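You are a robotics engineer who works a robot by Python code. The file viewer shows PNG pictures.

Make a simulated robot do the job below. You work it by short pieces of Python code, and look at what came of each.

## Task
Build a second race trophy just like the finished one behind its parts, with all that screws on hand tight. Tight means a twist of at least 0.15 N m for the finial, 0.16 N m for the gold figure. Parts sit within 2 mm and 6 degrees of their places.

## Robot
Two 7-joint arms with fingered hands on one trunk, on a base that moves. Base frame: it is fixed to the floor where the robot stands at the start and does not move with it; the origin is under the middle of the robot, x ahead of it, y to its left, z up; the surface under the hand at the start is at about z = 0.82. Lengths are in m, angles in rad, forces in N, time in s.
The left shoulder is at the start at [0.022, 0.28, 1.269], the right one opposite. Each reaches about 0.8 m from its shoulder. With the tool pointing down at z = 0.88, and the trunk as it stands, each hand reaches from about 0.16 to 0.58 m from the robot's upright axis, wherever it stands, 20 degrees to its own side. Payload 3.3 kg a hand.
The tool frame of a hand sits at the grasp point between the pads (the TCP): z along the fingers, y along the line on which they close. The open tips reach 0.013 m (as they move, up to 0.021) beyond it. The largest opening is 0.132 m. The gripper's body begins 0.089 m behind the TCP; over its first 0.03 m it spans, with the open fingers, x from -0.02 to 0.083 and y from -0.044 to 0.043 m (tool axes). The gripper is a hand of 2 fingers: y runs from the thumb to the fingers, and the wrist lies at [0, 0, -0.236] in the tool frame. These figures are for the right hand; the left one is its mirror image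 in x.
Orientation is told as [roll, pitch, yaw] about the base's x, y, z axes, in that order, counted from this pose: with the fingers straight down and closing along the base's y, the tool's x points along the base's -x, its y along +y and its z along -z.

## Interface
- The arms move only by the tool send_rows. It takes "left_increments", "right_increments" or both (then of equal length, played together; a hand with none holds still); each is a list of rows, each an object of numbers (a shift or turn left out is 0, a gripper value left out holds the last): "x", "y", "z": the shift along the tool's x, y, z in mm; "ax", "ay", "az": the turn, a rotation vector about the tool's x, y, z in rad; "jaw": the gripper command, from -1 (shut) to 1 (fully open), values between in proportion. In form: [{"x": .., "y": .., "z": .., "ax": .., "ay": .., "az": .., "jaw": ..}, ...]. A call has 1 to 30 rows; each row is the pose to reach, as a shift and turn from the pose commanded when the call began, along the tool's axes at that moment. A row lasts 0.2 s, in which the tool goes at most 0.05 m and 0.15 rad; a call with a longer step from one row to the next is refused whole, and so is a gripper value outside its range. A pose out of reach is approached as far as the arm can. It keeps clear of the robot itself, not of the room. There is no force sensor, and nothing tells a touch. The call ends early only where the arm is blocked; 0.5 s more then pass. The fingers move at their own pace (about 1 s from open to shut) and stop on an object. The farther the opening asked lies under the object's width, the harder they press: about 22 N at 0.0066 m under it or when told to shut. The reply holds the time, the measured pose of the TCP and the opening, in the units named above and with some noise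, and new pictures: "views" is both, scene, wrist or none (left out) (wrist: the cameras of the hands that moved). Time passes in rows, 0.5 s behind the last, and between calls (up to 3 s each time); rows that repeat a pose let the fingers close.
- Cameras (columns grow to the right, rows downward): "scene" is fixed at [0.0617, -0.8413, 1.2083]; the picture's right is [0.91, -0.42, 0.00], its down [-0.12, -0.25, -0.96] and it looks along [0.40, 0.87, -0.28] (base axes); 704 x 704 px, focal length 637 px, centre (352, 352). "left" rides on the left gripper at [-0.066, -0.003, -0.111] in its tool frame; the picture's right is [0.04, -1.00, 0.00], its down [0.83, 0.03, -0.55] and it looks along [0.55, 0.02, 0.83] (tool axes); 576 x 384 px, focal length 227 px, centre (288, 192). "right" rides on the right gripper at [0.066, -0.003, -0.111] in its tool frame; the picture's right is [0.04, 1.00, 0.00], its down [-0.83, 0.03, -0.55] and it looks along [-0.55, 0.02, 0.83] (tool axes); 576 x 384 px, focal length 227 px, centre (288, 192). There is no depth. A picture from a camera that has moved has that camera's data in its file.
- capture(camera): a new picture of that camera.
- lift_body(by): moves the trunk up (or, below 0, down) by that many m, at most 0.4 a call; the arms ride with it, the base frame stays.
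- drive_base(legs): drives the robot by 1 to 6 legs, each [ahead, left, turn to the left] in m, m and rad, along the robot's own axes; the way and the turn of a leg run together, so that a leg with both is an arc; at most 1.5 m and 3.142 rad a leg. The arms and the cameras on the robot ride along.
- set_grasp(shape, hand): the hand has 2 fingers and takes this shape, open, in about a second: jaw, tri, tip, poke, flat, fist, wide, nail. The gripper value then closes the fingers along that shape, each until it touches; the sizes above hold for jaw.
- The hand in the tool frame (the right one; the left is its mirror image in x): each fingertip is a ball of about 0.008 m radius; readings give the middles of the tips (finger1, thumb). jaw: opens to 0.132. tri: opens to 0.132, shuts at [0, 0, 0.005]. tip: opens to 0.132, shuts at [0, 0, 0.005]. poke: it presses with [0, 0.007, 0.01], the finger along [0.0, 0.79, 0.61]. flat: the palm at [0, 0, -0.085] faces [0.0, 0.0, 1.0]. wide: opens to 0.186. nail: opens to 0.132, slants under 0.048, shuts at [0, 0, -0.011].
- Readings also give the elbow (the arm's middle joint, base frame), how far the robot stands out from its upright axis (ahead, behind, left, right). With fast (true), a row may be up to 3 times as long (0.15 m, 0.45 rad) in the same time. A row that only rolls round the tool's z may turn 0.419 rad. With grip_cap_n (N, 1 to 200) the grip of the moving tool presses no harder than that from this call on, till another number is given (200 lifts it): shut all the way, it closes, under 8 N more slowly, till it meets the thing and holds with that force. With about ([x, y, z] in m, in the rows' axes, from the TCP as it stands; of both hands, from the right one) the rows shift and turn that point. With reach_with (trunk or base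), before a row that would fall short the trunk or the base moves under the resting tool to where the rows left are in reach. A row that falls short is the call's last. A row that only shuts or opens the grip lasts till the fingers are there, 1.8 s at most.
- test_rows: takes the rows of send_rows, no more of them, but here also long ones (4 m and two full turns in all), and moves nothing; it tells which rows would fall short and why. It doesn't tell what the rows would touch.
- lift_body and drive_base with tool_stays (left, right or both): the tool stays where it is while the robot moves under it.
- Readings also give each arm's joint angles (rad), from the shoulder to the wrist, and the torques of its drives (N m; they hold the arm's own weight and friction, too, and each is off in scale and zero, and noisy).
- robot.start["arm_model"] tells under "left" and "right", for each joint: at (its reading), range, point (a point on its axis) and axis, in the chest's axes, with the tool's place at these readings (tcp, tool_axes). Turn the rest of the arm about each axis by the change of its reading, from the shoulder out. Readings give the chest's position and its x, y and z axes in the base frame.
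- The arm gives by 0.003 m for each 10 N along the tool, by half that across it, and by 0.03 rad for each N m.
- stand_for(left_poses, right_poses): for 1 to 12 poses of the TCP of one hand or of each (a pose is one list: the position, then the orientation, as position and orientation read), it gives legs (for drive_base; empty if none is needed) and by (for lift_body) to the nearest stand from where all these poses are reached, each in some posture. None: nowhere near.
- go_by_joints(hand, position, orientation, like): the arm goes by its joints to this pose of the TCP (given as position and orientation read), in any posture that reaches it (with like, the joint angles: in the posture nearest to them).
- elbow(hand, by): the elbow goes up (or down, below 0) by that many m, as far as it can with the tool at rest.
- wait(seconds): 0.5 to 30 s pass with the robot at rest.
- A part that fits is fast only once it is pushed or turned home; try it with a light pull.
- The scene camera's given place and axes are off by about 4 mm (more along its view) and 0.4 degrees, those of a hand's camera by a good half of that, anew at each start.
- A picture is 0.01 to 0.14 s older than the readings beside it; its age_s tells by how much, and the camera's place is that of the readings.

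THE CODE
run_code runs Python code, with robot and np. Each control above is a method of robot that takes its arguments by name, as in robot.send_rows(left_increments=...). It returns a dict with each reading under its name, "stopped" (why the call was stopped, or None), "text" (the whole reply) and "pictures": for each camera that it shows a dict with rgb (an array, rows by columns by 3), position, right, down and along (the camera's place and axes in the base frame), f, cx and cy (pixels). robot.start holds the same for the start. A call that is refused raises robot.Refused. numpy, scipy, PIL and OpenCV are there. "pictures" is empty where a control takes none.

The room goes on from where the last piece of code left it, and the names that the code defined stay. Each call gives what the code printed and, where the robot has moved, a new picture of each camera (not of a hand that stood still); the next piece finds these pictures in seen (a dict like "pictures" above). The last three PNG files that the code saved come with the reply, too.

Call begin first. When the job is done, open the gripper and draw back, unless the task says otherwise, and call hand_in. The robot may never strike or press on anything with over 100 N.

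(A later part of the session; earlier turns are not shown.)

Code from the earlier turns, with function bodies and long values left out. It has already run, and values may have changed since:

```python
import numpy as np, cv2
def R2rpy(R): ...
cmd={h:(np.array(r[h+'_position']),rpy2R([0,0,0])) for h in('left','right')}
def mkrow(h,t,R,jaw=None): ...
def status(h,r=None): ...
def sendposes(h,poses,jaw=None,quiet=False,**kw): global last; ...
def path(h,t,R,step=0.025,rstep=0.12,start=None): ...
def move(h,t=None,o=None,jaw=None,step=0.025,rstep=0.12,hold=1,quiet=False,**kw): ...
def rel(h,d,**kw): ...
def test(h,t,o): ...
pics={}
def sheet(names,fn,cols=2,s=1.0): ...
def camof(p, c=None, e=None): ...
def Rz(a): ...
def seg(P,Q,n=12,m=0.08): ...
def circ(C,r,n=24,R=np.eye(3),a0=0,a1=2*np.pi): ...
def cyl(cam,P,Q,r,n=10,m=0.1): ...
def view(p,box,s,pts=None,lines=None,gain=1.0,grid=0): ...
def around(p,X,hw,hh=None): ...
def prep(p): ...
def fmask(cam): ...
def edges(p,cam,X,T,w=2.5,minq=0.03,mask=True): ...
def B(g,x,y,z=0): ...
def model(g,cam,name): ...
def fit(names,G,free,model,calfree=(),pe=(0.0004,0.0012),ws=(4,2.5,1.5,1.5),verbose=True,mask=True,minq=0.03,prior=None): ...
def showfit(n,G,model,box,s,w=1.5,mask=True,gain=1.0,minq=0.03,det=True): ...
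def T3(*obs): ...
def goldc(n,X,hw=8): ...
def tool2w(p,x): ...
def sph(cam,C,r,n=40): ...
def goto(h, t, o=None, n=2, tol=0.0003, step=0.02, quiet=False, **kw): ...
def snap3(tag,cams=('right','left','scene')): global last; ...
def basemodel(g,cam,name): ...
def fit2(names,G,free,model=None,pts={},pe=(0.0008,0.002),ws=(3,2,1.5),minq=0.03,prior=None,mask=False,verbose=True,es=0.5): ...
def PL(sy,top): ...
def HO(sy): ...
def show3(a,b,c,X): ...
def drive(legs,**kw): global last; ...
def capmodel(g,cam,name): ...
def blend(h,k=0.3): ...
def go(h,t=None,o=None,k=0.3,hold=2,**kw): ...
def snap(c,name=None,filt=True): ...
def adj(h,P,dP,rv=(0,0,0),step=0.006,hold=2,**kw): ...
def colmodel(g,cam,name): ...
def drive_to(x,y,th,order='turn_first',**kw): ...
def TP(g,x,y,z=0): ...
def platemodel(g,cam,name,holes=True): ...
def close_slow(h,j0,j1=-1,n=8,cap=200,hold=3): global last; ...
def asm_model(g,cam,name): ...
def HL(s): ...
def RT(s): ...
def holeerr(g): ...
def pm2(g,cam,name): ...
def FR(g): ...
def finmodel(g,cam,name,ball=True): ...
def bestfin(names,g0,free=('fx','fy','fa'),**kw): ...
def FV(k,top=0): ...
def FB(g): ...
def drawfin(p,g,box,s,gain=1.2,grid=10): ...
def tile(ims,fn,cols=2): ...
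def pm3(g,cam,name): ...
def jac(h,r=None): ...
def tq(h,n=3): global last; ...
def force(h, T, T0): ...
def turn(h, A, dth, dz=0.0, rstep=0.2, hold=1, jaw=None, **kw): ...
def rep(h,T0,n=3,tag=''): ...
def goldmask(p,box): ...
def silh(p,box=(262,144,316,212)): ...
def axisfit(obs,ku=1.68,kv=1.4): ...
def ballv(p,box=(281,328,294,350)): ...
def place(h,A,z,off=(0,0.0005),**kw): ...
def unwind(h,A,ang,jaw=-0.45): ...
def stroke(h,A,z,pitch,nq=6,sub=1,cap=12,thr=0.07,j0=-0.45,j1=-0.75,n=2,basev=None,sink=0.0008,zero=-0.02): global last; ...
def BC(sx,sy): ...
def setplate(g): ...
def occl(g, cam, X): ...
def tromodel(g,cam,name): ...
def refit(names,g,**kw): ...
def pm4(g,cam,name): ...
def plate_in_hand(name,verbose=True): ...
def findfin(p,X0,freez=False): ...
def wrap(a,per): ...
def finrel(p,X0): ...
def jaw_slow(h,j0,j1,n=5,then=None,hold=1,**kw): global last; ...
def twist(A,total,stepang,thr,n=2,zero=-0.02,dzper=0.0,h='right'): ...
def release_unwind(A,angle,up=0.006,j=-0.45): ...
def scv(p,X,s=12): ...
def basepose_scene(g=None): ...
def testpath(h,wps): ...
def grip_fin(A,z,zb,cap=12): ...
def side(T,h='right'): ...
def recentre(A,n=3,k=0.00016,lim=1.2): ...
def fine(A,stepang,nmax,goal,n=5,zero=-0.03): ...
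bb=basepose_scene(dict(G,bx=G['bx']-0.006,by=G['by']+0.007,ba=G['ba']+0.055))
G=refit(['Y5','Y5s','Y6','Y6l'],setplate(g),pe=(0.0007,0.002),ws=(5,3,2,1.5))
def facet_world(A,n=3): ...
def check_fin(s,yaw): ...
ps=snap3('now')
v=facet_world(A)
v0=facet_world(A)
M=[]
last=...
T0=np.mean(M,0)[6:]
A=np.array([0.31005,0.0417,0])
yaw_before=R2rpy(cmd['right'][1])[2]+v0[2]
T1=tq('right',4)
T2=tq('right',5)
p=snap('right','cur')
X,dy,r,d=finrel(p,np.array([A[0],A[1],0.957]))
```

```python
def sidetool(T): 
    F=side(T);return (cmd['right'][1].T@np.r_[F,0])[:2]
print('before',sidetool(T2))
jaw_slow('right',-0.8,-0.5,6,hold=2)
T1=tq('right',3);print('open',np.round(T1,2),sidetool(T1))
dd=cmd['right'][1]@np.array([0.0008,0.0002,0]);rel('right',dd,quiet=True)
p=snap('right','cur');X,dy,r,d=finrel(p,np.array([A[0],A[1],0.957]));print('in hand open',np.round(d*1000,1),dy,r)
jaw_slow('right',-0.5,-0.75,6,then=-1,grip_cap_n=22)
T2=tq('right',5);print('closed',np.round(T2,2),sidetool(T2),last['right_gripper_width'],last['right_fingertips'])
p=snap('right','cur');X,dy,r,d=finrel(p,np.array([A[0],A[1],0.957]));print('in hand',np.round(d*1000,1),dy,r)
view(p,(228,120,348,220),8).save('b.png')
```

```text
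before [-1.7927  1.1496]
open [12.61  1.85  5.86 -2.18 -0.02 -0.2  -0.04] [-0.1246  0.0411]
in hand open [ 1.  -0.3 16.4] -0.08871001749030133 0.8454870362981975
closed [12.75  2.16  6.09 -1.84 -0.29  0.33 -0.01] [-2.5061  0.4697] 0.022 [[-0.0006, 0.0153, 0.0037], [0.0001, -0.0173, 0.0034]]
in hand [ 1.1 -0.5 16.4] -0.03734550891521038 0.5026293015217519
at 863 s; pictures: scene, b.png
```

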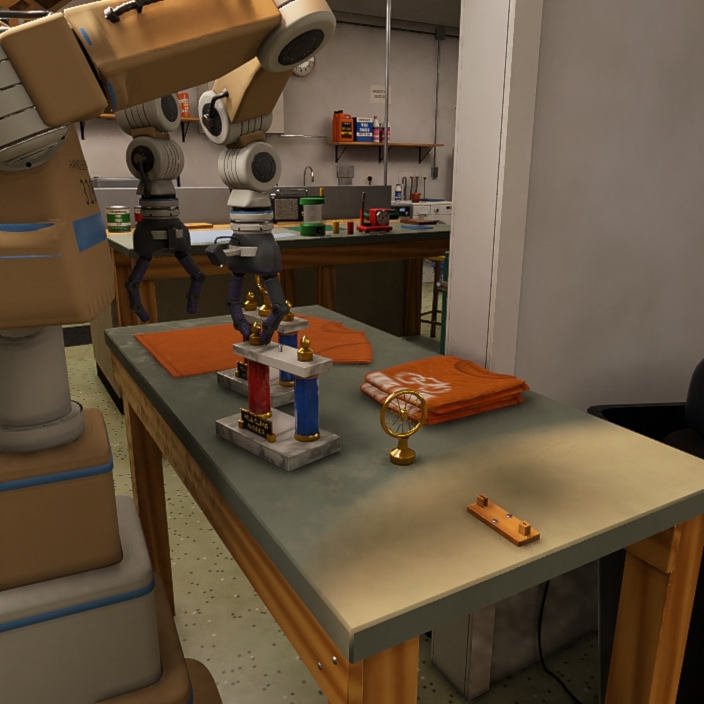

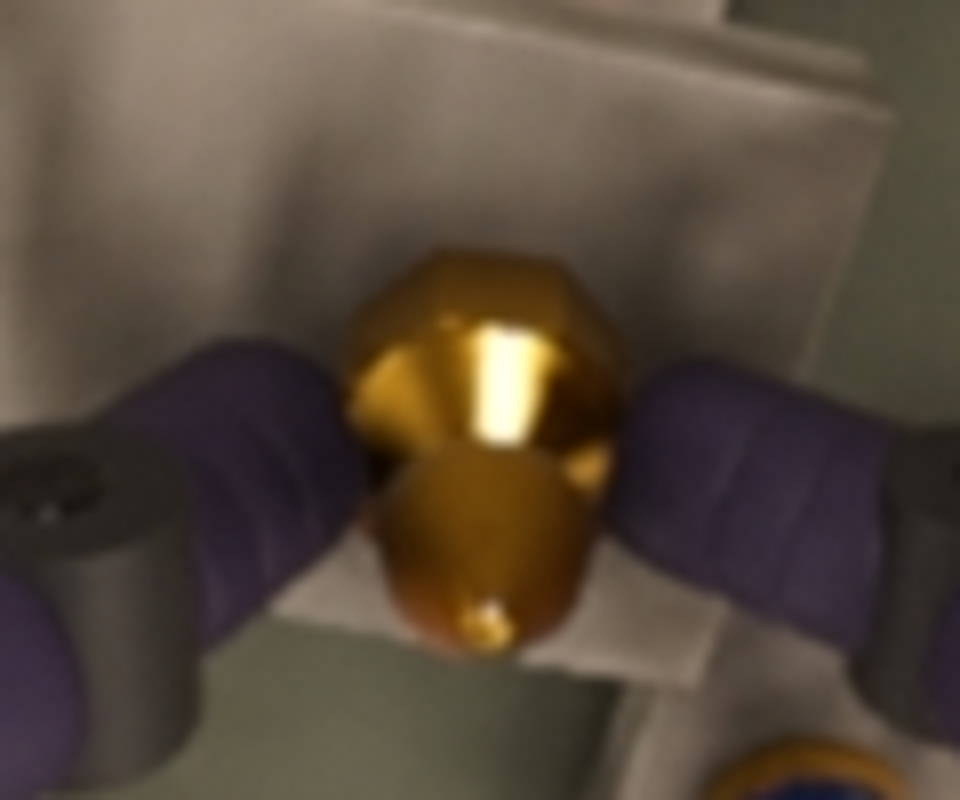

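```python
A=A+np.r_[dd[:2],0]
A,F=recentre(A,2);print('side',F)
zero=-0.035
tot=0;log=[]
for i in range(14):
    turn('right',A,-0.05,0);tot+=0.05
    T=tq('right',3);tw=T[6]-zero
    p=snap('right','cur');X,dy,r,d=finrel(p,np.array([A[0],A[1],0.957]))
    print(round(tot,2),'tw',round(tw,3),'side',np.round(sidetool(T),1),'w',last['right_gripper_width'],'lag',round(dy,3),'hand',np.round(d*1000,1)[:2],'fit',round(r,2),'finyaw',round(R2rpy(cmd['right'][1])[2]+dy-yaw_before,3))
    if tw>0.205 or dy>0.2 or np.linalg.norm(side(T))>3.2 or abs(d[0]-0.001)>0.002: break
view(p,(228,120,348,220),8).save('b.png')
```

```text
side [1.6385 1.5087]
0.05 tw 0.098 side [-1.8  0.3] w 0.0218 lag -0.029 hand [ 1.7 -0.3] fit 0.49 finyaw 0.005
0.1 tw 0.058 side [ 0.3 -0.6] w 0.0214 lag 0.032 hand [ 1.8 -0.4] fit 0.48 finyaw 0.016
0.15 tw 0.115 side [-1.   0.6] w 0.0209 lag 0.09 hand [ 2.2 -0.8] fit 0.48 finyaw 0.025
0.2 tw 0.035 side [-1.1  1.4] w 0.0198 lag 0.161 hand [ 4.9 -1.3] fit 0.53 finyaw 0.046
at 873 s; pictures: scene, right, b.png
```

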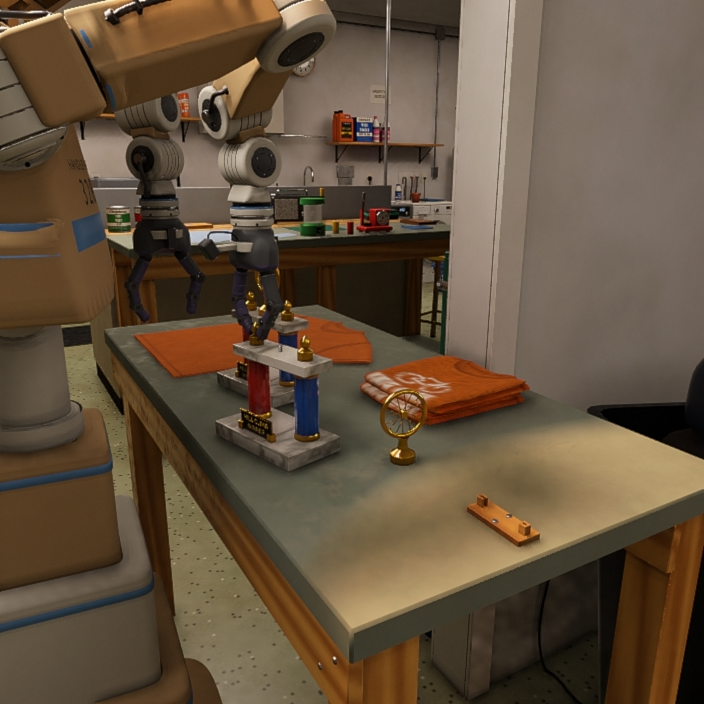

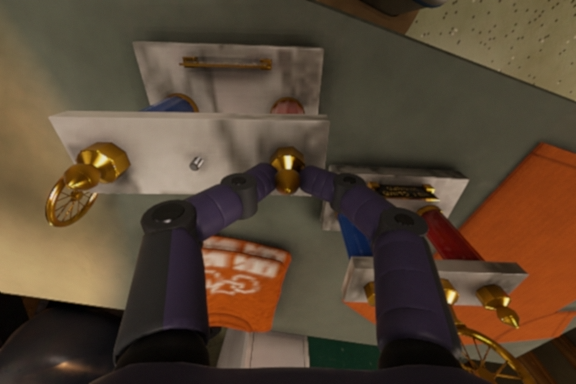

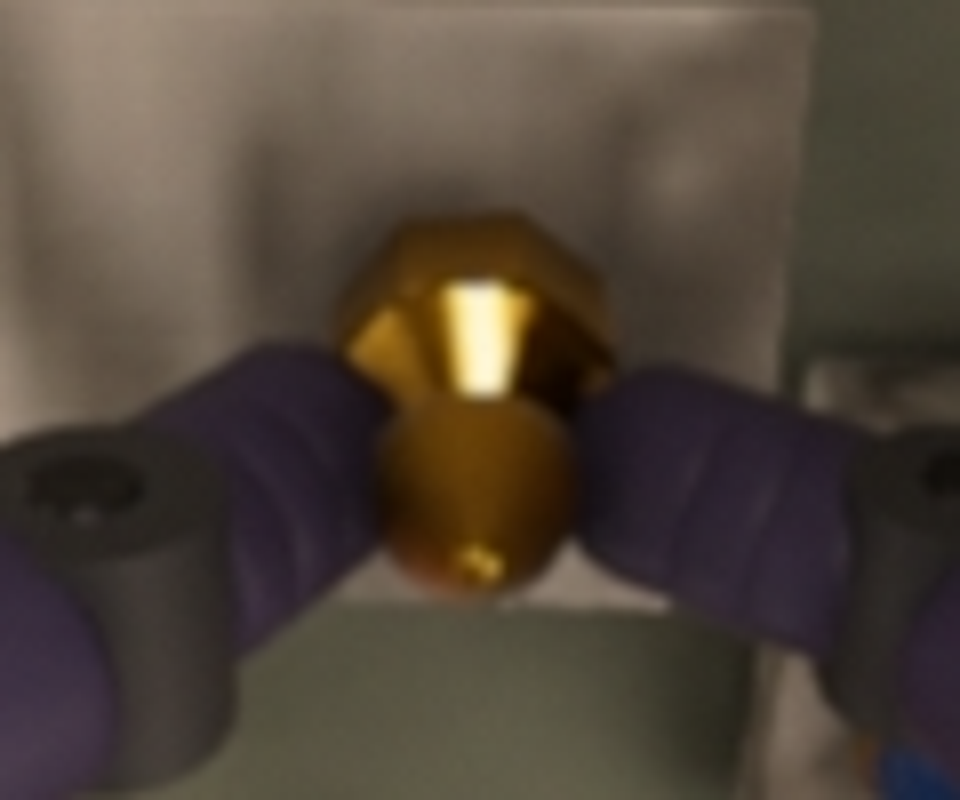

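```python
print(last['right_fingertips']);status('right')
jaw_slow('right',-0.8,-0.45,7,hold=2)
T1=tq('right',3);print('open',np.round(T1,2),sidetool(T1))
rel('right',[0,0,0.0056],step=0.003,quiet=True)
v=facet_world(A);print(v,'A',A,'finyaw',R2rpy(cmd['right'][1])[2]+v[2]-yaw_before)
g=plate_in_hand('cur');print(basepose_scene(),bb)
status('right')
view(pics['cur'],(228,120,348,220),8).save('b.png')
```

```text
[[-0.0006, 0.012, 0.0015], [-0.0005, -0.0137, 0.0032]]
right t=872.7 pos[0.3108 0.0428 0.9787] rpy[-0.003 -0.002  0.338] w=0.0198 err_mm[1.1 0.5 5.3] err_rad[-0.001 -0.003  0.005] q[ 1.97 -0.05 -1.95  1.83 -1.09  0.27  1.54] tq[10.28, 1.35, 3.24, -1.56, -0.47, 0.0, 0.02] 
open [12.52  2.02  6.03 -2.14  0.   -0.22 -0.01] [-0.0423 -0.0011]
[0.3088 0.042  0.153  0.7223] A [0.3098 0.042  0.    ] finyaw 0.0373271091117382
plate seen minus model mm [-0.2  1.1 -1.4] -0.0032 TCP above plate 0.0234
[ 0.3172 -0.0159  0.352 ] [ 0.3171 -0.0157  0.3529]
right t=877.5 pos[0.3091 0.0413 0.9794] rpy[-0.003  0.     0.338] w=0.0354 err_mm[-0.6 -1.   0.4] err_rad[-0.002 -0.001  0.005] q[ 1.98 -0.05 -1.96  1.84 -1.08  0.28  1.55] tq[12.54, 1.63, 5.67, -2.17, 0.09, -0.1, -0.03]
at 878 s; pictures: scene, right, b.png
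```

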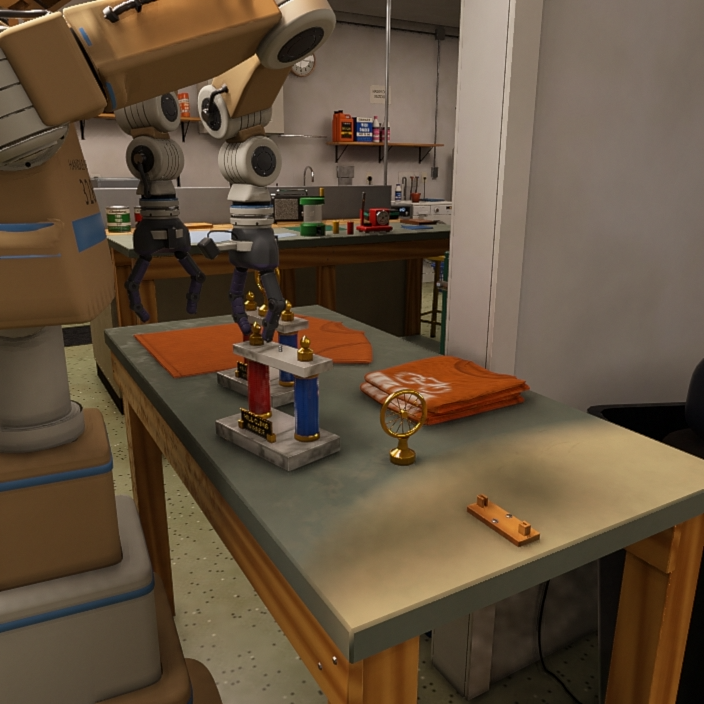

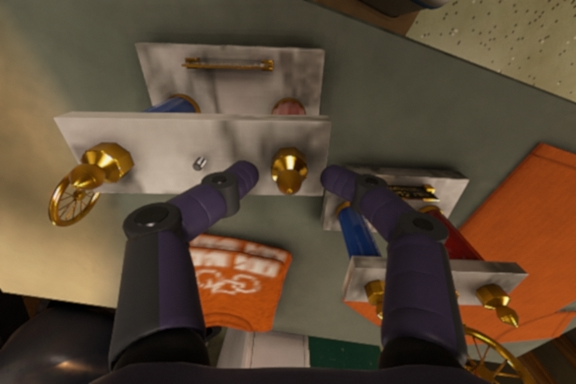

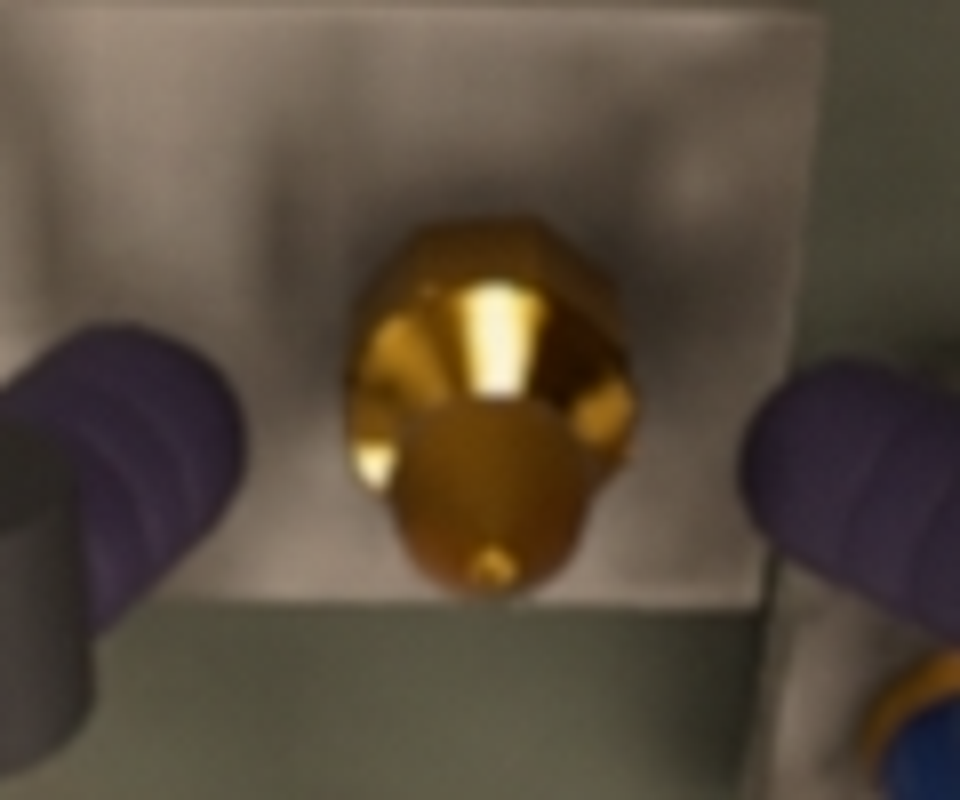

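```python
rel('right',[0,0,0.025],step=0.008,quiet=True)
for j in(-0.3,-0.45,-0.55,-0.62,-0.68,-0.6,-0.45):
    last=robot.send_rows(right_increments=[dict(jaw=j)]*3)
    v=[]
    for i in range(5):
        last=robot.wait(seconds=0.5);v.append(np.r_[last['right_gripper_width'],np.ravel(last['right_fingertips'])])
    print(j,np.round(np.mean(v,0)*1000,1))
p=snap('scene','cur');q=snap('left','curl')
tile([view(p,(225,310,325,375),9,gain=1.3,grid=10)],'b.png',1)
```

```text
-0.3 [ 46.5   0.3  30.7   4.6  -0.2 -32.8   4.5]
-0.45 [ 36.3   0.   25.3   5.    0.  -26.7   5.3]
-0.55 [ 29.3  -0.1  22.9   4.6   0.6 -23.3   4.5]
-0.62 [ 24.3   0.5  20.4   5.7   0.1 -21.3   5.6]
-0.68 [ 19.7   0.5  17.8   4.8   0.3 -18.8   5.6]
-0.6 [ 25.7  -0.3  21.3   4.4   0.8 -22.5   5. ]
-0.45 [ 35.4   0.6  25.5   5.1   0.  -26.9   4.9]
at 903 s; pictures: scene, right, b.png
```

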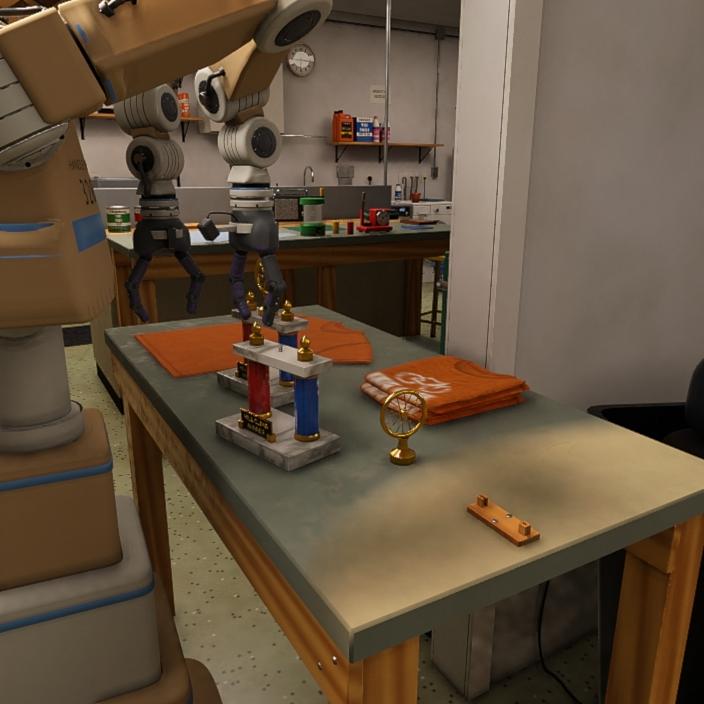

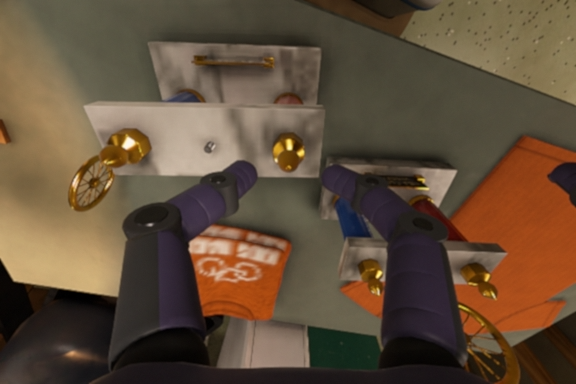

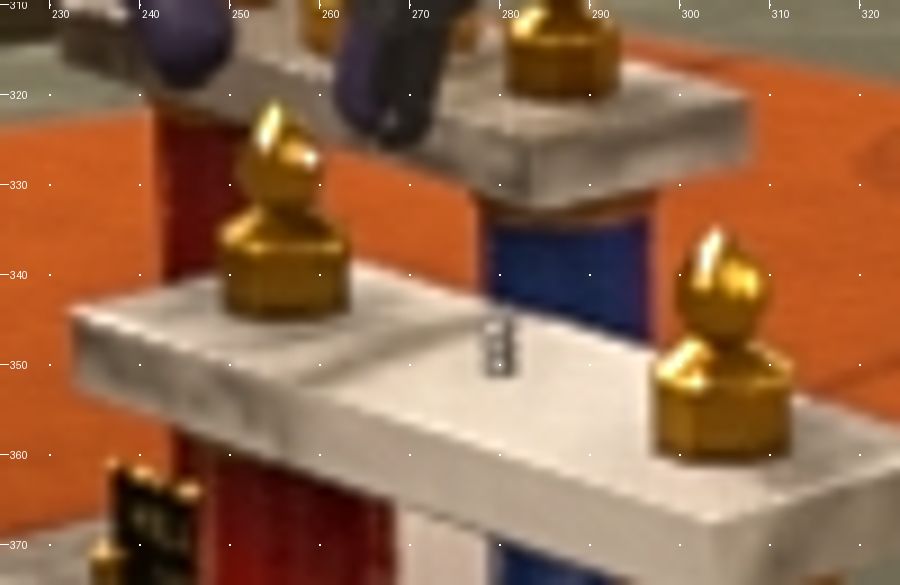

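```python
A=np.array([0.3096,0.0419,0])
move('right',[A[0],A[1],0.990],[0,0,0.53],jaw=-0.5,step=0.005,quiet=True)
move('right',[A[0],A[1],0.979],step=0.004,quiet=True)
v=facet_world(A);print(v);g=plate_in_hand('cur')
assert np.linalg.norm(v[:2]-A[:2])<0.0015
move('right',[A[0],A[1],0.9755],step=0.002,quiet=True)
T0=tq('right',4)
for z in np.arange(0.9745,0.9665,-0.0007):
    move('right',[A[0],A[1],z],step=0.002,quiet=True)
    v=[];Ts=[]
    for i in range(3):
        last=robot.wait(seconds=0.5);v.append(last['right_position'][2]);Ts.append(last['right_joint torques'])
    F,tw=force('right',np.mean(Ts,0),T0);print(round(z,4),'meas',round(np.mean(v),4),F,tw)
    if F[2]>3: break
zc=z
p=snap('scene','cur');view(p,(225,310,325,375),9,gain=1.3,grid=10).save('b.png')
rel('right',[0,0,0.003],quiet=True)
```

```text
[ 0.3094  0.0413 -0.083   0.826 ]
plate seen minus model mm [0.1 0.2 0.2] 0.0056 TCP above plate 0.0218
0.9745 meas 0.9748 [-0.   0.  -0.2] 0.018
0.9738 meas 0.9747 [ 0.   0.  -0.2] 0.002
0.9731 meas 0.9729 [-0.1  0.  -0.3] 0.002
0.9724 meas 0.9733 [ 0.  -0.  -0.3] 0.008
0.9717 meas 0.9719 [ 0.   0.  -0.3] -0.002
0.971 meas 0.9716 [-0.2 -0.   3.7] 0.005
at 921 s; pictures: scene, right, b.png
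```

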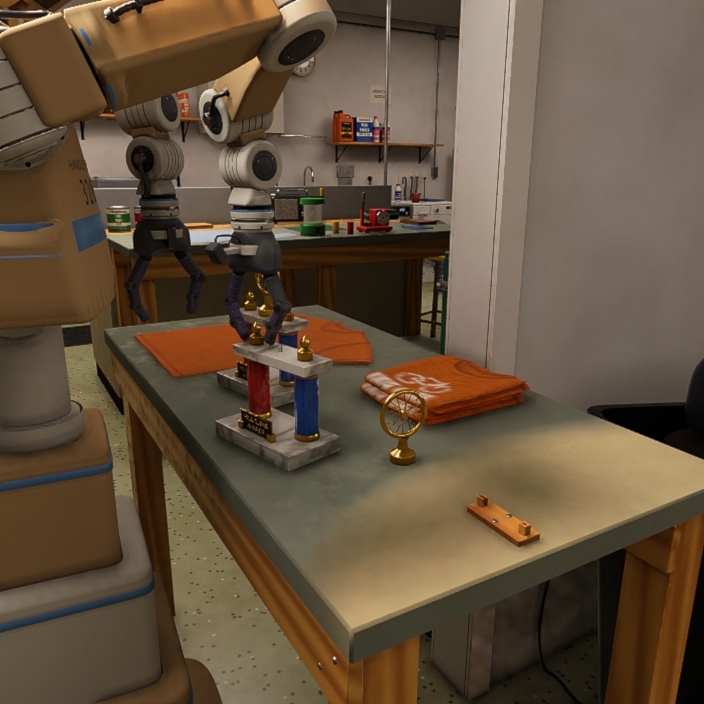

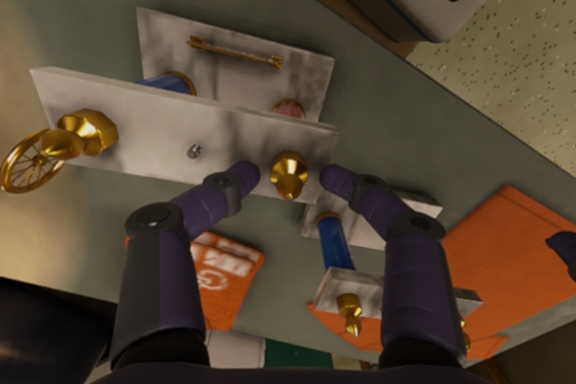

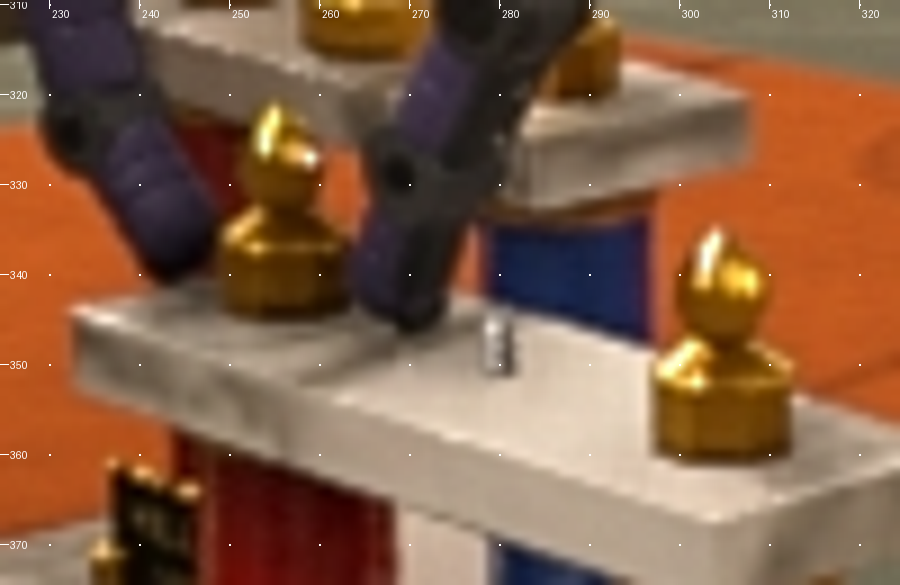

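```python
v=facet_world(A);print(v)
yaw_before=R2rpy(cmd['right'][1])[2]+v[2]
A=np.array([0.3095,0.0416,0])
move('right',np.array([A[0],A[1],0.9722])+cmd['right'][1]@np.array([0.0004,0.0004,0]),step=0.002,quiet=True)
def rd(n=3):
    global last
    v=[]
    for i in range(n):
        last=robot.wait(seconds=0.5);v.append(np.r_[last['right_joint torques'],last['right_position'][2],last['right_gripper_width'],np.array(last['right_fingertips'])[:,2].mean()])
    v=np.mean(v,0);return v[:7],v[7],v[8],v[9]
T0,z0,w,tz=rd(4);print(np.round(T0,2),z0,w,tz)
jaw_slow('right',-0.5,-0.75,6,then=-1,grip_cap_n=22)
T,z,w,tz=rd(4);print('closed',force('right',T,T0),round(z,4),round(w,4),round(tz,4))
p=snap('right','cur');X,dy,r,d=finrel(p,np.array([A[0],A[1],0.957]));print('in hand',np.round(d*1000,1),dy,r)
q=snap('scene','curs');tile([view(q,(225,310,325,375),9,gain=1.3,grid=10),view(p,(228,120,348,220),6)],'b.png',2)
```

```text
[ 0.309   0.0412 -0.1011  0.8612]
[12.66  1.97  5.92 -2.17 -0.02 -0.2  -0.03] 0.9722750000000001 0.0328 0.0049
closed (array([ 0.1, -2.1, -5.6]), -0.035) 0.9723 0.0212 0.0027
in hand [ 0.7 -0.4 15.2] -0.044210342443552486 0.35243869599403993
at 928 s; pictures: scene, right, b.png
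```

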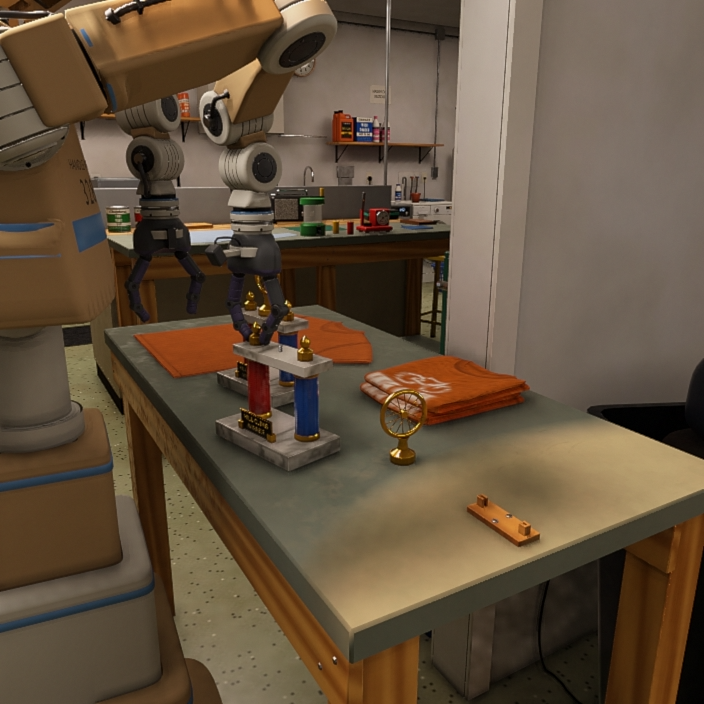

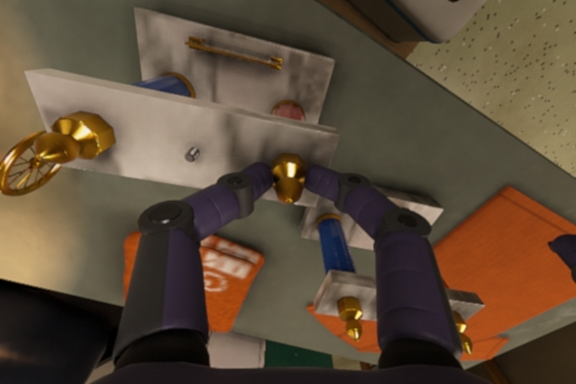

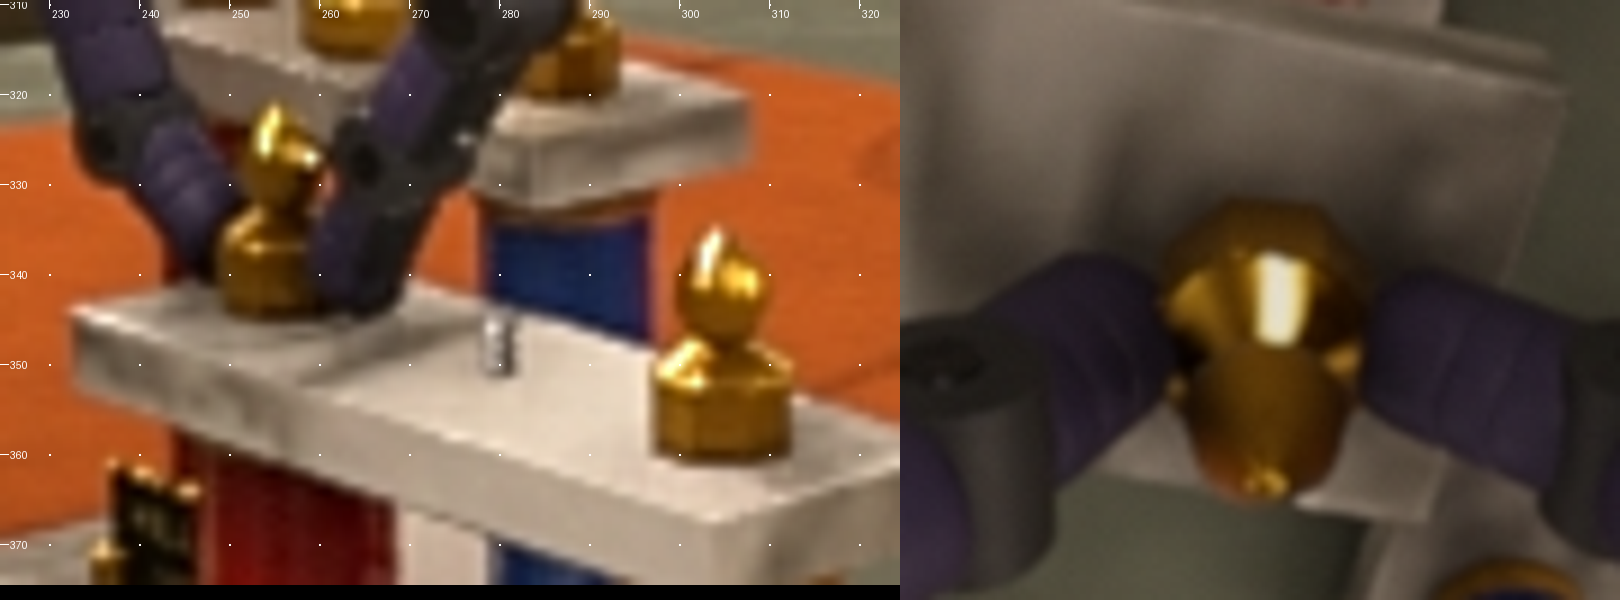

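```python
for i in range(5):
    rel('right',[0,0,-0.0006],quiet=True)
    T,z,w,tz=rd(3);F,tw=force('right',T,T0);print(round(cmd['right'][0][2],4),F,tw,round(z,4),round(w,4),round(tz,4))
    if F[2]>1.0: break
tot=0
for i in range(12):
    turn('right',A,-0.05,0);tot+=0.05
    T,z,w,tz=rd(3);F,tw=force('right',T,T0)
    p=snap('right','cur');X,dy,r,d=finrel(p,np.array([A[0],A[1],0.957]))
    print(round(tot,2),'tw',tw,'F',F,'z',round(z,4),'w',round(w,4),'tipz',round(tz,4),'lag',round(dy,3),'hand',np.round(d*1000,1)[:2],'finyaw',round(R2rpy(cmd['right'][1])[2]+dy-yaw_before,3))
    if tw>0.215 or dy>0.22 or np.linalg.norm(F[:2])>3.8 or abs(d[0]-0.001)>0.002 or abs(F[2])>8: break
q=snap('scene','curs');tile([view(q,(225,310,325,375),9,gain=1.3,grid=10),view(p,(228,120,348,220),6)],'b.png',2)
```

```text
0.9716 [ 0.  -2.1 -5.5] -0.039 0.9722 0.0212 0.0027
0.971 [-0.8 -2.3 -3.6] -0.033 0.972 0.0212 0.0027
0.9704 [ 2.7 -1.6 -0.7] -0.023 0.972 0.0212 0.0027
0.9698 [ 0.6 -2.3  0.8] -0.033 0.972 0.0212 0.0027
0.9692 [ 1.4 -3.5  3.5] -0.033 0.9718 0.0212 0.0027
0.05 tw 0.044 F [ 2.1 -1.8  3.6] z 0.9717 w 0.0212 tipz 0.0027 lag -0.015 hand [ 1.5 -0.6] finyaw 0.036
0.1 tw 0.101 F [ 2.8 -2.4  3.3] z 0.9717 w 0.0216 tipz 0.0028 lag 0.024 hand [ 1.5 -0.5] finyaw 0.025
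0.15 tw 0.181 F [ 2.4 -3.7  4.2] z 0.9717 w 0.0214 tipz 0.003 lag 0.024 hand [ 1.6 -0.6] finyaw -0.024
at 944 s; pictures: scene, right, b.png
```

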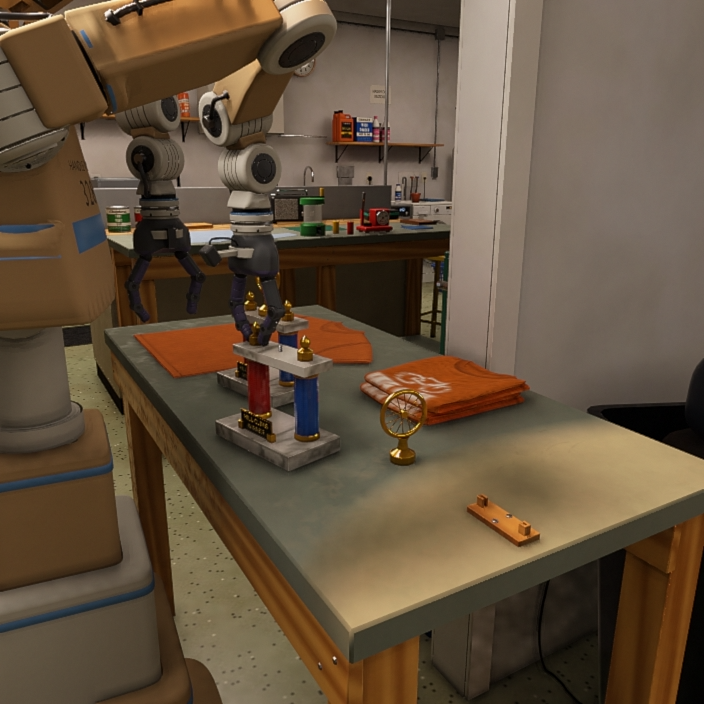

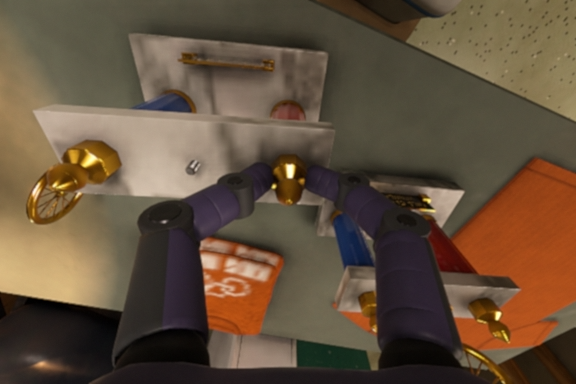

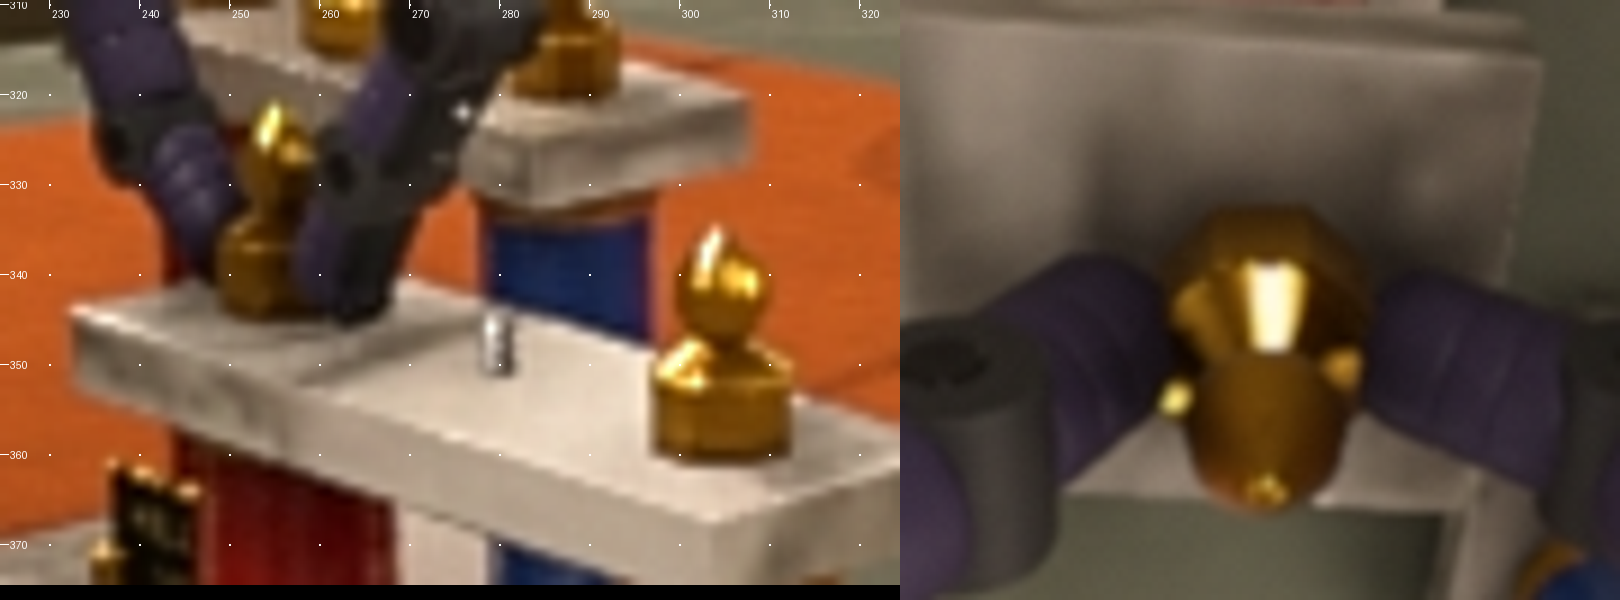

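```python
def ease(A,F,k=0.00018):
    d=np.r_[F[:2]*k,0];d*=min(1,0.0008/max(1e-9,np.linalg.norm(d)));rel('right',d,hold=0,quiet=True);return A+d
A=ease(A,F)
T,z,w,tz=rd(2);F,tw=force('right',T,T0);print(F,tw)
for i in range(10):
    if np.linalg.norm(F[:2])>2: A=ease(A,F)
    turn('right',A,-0.05,0);tot+=0.05
    T,z,w,tz=rd(3);F,tw=force('right',T,T0)
    p=snap('right','cur');X,dy,r,d=finrel(p,np.array([A[0],A[1],0.957]))
    print(round(tot,2),'tw',tw,'F',F,'z',round(z,4),'w',round(w,4),'tipz',round(tz,4),'lag',round(dy,3),'hand',np.round(d*1000,1)[:2],'finyaw',round(R2rpy(cmd['right'][1])[2]+dy-yaw_before,3),np.round((basepose_scene()-bb)*1000,1))
    if tw>0.235 or dy>0.2 or np.linalg.norm(F[:2])>4.5 or abs(d[0]-0.001)>0.002 or abs(F[2])>8: break
q=snap('scene','curs');tile([view(q,(225,310,325,375),9,gain=1.3,grid=10),view(p,(228,120,348,220),6)],'b.png',2)
```

```text
[ 1.1 -1.5  4.1] 0.173
0.2 tw 0.231 F [ 0.9 -0.6  4. ] z 0.9707 w 0.0214 tipz 0.0034 lag -0.006 hand [ 1.7 -0.1] finyaw -0.105 [ 0.  -0.  -0.9]
0.25 tw 0.251 F [ 0.7 -0.3  4. ] z 0.9707 w 0.0217 tipz 0.0034 lag 0.106 hand [1.9 0. ] finyaw -0.043 [ 0.1 -0.  -1.6]
at 950 s; pictures: scene, right, b.png
```

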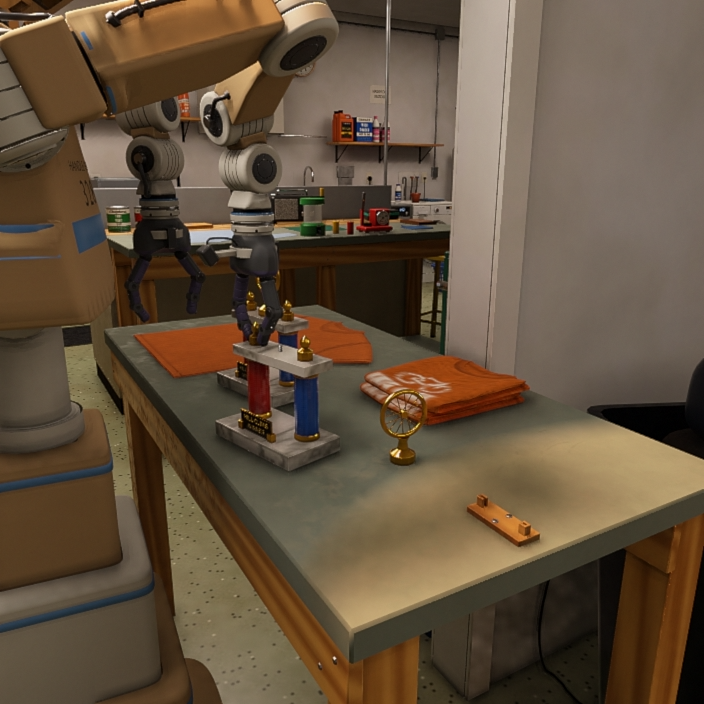

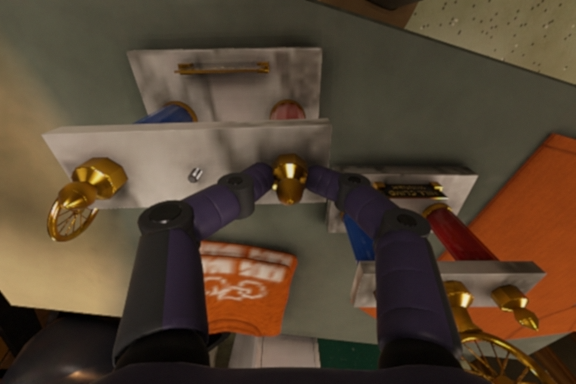

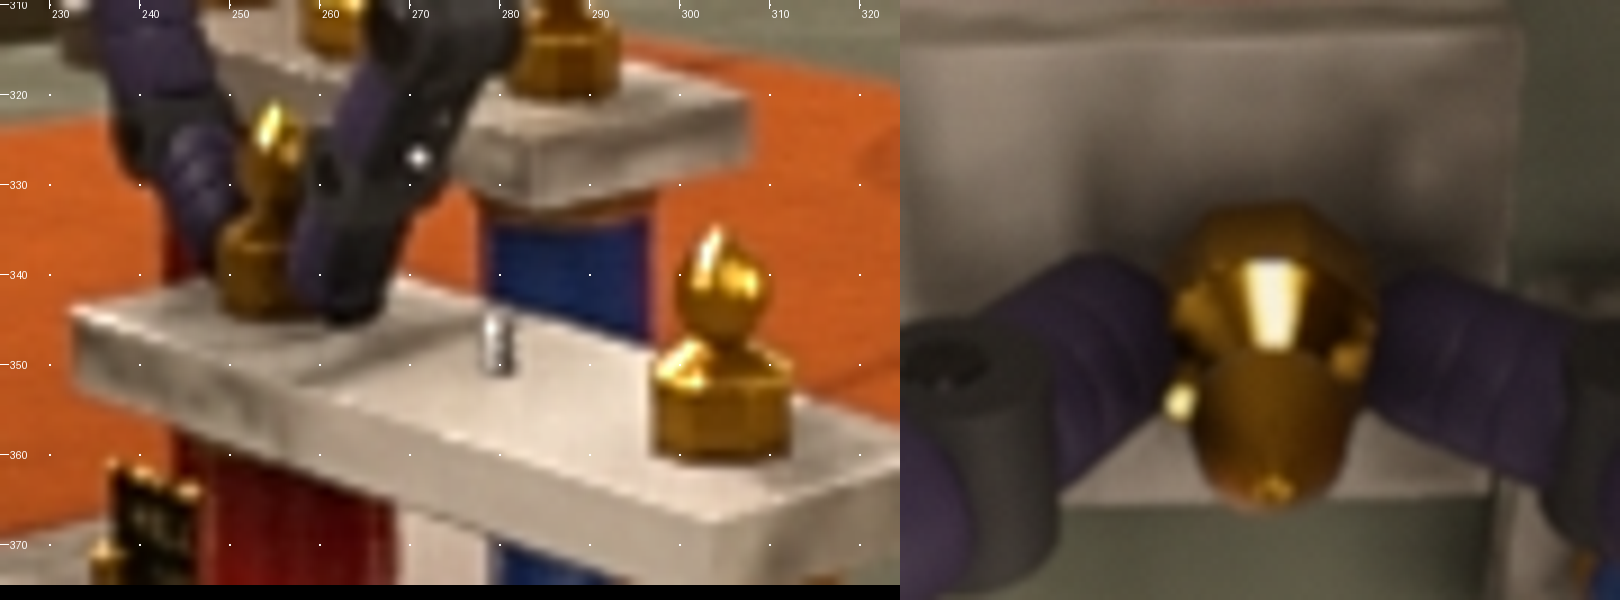

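```python
def release_up(h,j0,j1,up=0.003,n=7):
    t,R=cmd[h];rows=[]
    js=np.linspace(j0,j1,n+1)[1:]
    ps=[(t+[0,0,up*min(1,(k+1)/2)],R) for k in range(n+2)]
    global last
    rows=[dict(mkrow(h,a,b),jaw=float(js[min(k,n-1)])) for k,(a,b) in enumerate(ps)]
    last=robot.send_rows(**{h+'_increments':rows});cmd[h]=(ps[-1][0],R) if isinstance(cmd[h],tuple) else [ps[-1][0],R]
turn('right',A,0.10,0.001)
T,z,w,tz=rd(2);print(force('right',T,T0))
```

```text
(array([0.5, 1. , 3.3]), 0.057)
at 952 s; pictures: scene, right
```

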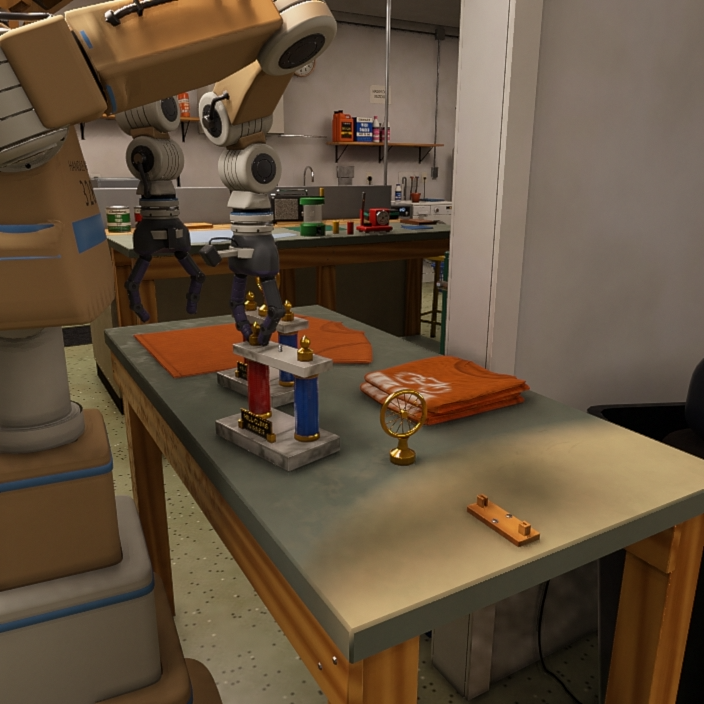

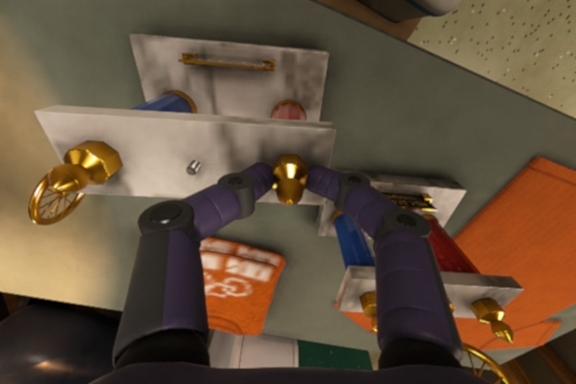

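```python
release_up('right',-0.8,-0.5,up=0.003)
move('right',[A[0],A[1],0.979],step=0.003,quiet=True)
move('right',[0.3095,0.0416,0.979],[0,0,0.53],quiet=True)
v=facet_world(A);print(v,'finial turned',R2rpy(cmd['right'][1])[2]+v[2]-yaw_before)
g=plate_in_hand('cur');print(basepose_scene()-bb)
rel('right',[0,0,0.06],step=0.01)
```

```text
[ 0.3097  0.0424 -0.1483  0.7464] finial turned -0.04716258029609405
plate seen minus model mm [ 0.3  1.4 -0.2] 0.0042 TCP above plate 0.0222
[ 0.0001 -0.0001 -0.0012]
right t=957.4 pos[0.3098 0.0419 1.0388] rpy[ 0.001 -0.001  0.528] w=0.0348 err_mm[ 0.3  0.3 -0.2] err_rad[ 0.001 -0.    -0.002] q[ 2.13 -0.02 -1.88  1.86 -1.1   0.43  1.36] tq[12.07, 2.9, 5.65, -2.85, -0.07, -0.11, -0.08]
at 957 s; pictures: scene, right
```

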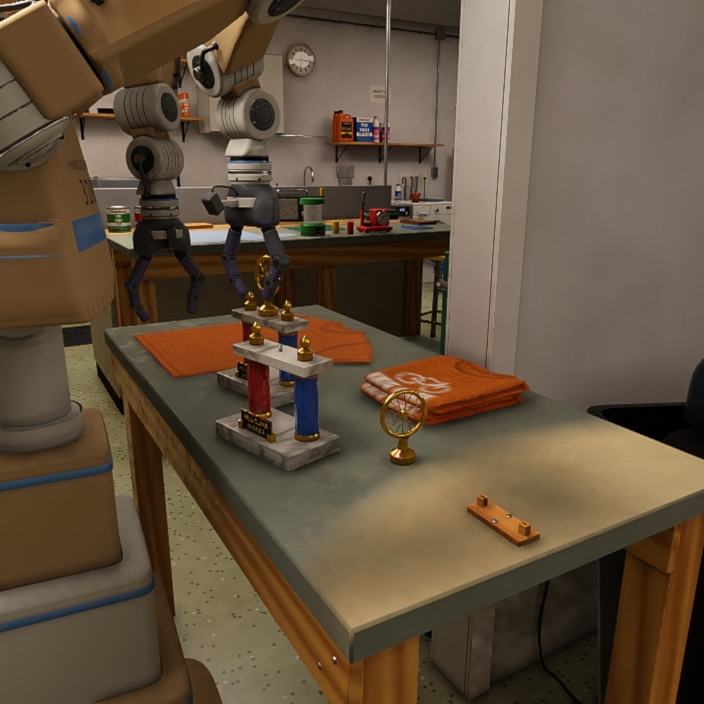

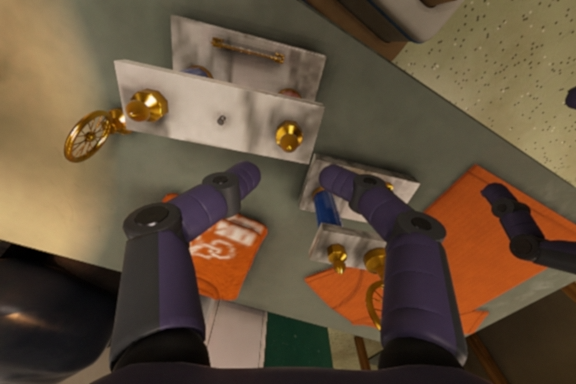

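```python
A=np.r_[B(G,G['rx'],-G['rs'])[:2],0]
go('right',[A[0],A[1],1.035],[0,0,0.6],jaw=-0.5,quiet=True)
for z in(1.012,0.997,0.987,0.979): go('right',[A[0],A[1],z],[0,0,0.6],step=0.006,quiet=True)
v=facet_world(A);print(v,A);assert np.linalg.norm(v[:2]-A[:2])<0.003 and v[3]<1.5
A=np.r_[v[:2],0]
move('right',[A[0],A[1],0.979],Rz(v[2]+0.08)@cmd['right'][1],step=0.002,quiet=True)
v=facet_world(A);print(v);g=plate_in_hand('cur')
yaw_before=R2rpy(cmd['right'][1])[2]+v[2];R_before=cmd['right'][1].copy()
A=np.r_[(v[:2]+A[:2])/2,0]
def touch_down(A,z0,z1,dz=0.0006,thr=2.5):
    move('right',[A[0],A[1],z0+0.001],step=0.002,quiet=True);move('right',[A[0],A[1],z0],step=0.002,quiet=True)
    T0=rd(3)[0]
    for z in np.arange(z0-dz,z1,-dz):
        move('right',[A[0],A[1],z],step=0.002,quiet=True)
        T,zm,w,tz=rd(2);F,tw=force('right',T,T0);print(round(z,4),'meas',round(zm,4),F,tw)
        if F[2]>thr: break
    return z,F
zc,F=touch_down(A,0.9745,0.969)
rel('right',[0,0,0.003],quiet=True)
```

```text
[ 0.3468 -0.0615 -0.2834  0.7658] [ 0.3468 -0.0631  0.    ]
[ 0.3468 -0.0617 -0.0832  0.7272]
plate seen minus model mm [-0.4  1.2 -0.2] -0.0039 TCP above plate 0.0222
0.9739 meas 0.9731 [-0.   0.  -0.1] 0.008
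0.9733 meas 0.9732 [-0.   0.  -0.2] 0.008
0.9727 meas 0.9728 [-0.1  0.  -0.1] 0.003
0.9721 meas 0.9728 [-0.   0.  -0.1] 0.018
0.9715 meas 0.9725 [-0.   0.  -0.2] 0.008
0.9709 meas 0.9712 [-0.5  0.6  1.5] 0.023
0.9703 meas 0.9715 [-0.9  1.2  3.8] -0.002
at 980 s; pictures: scene, right
```

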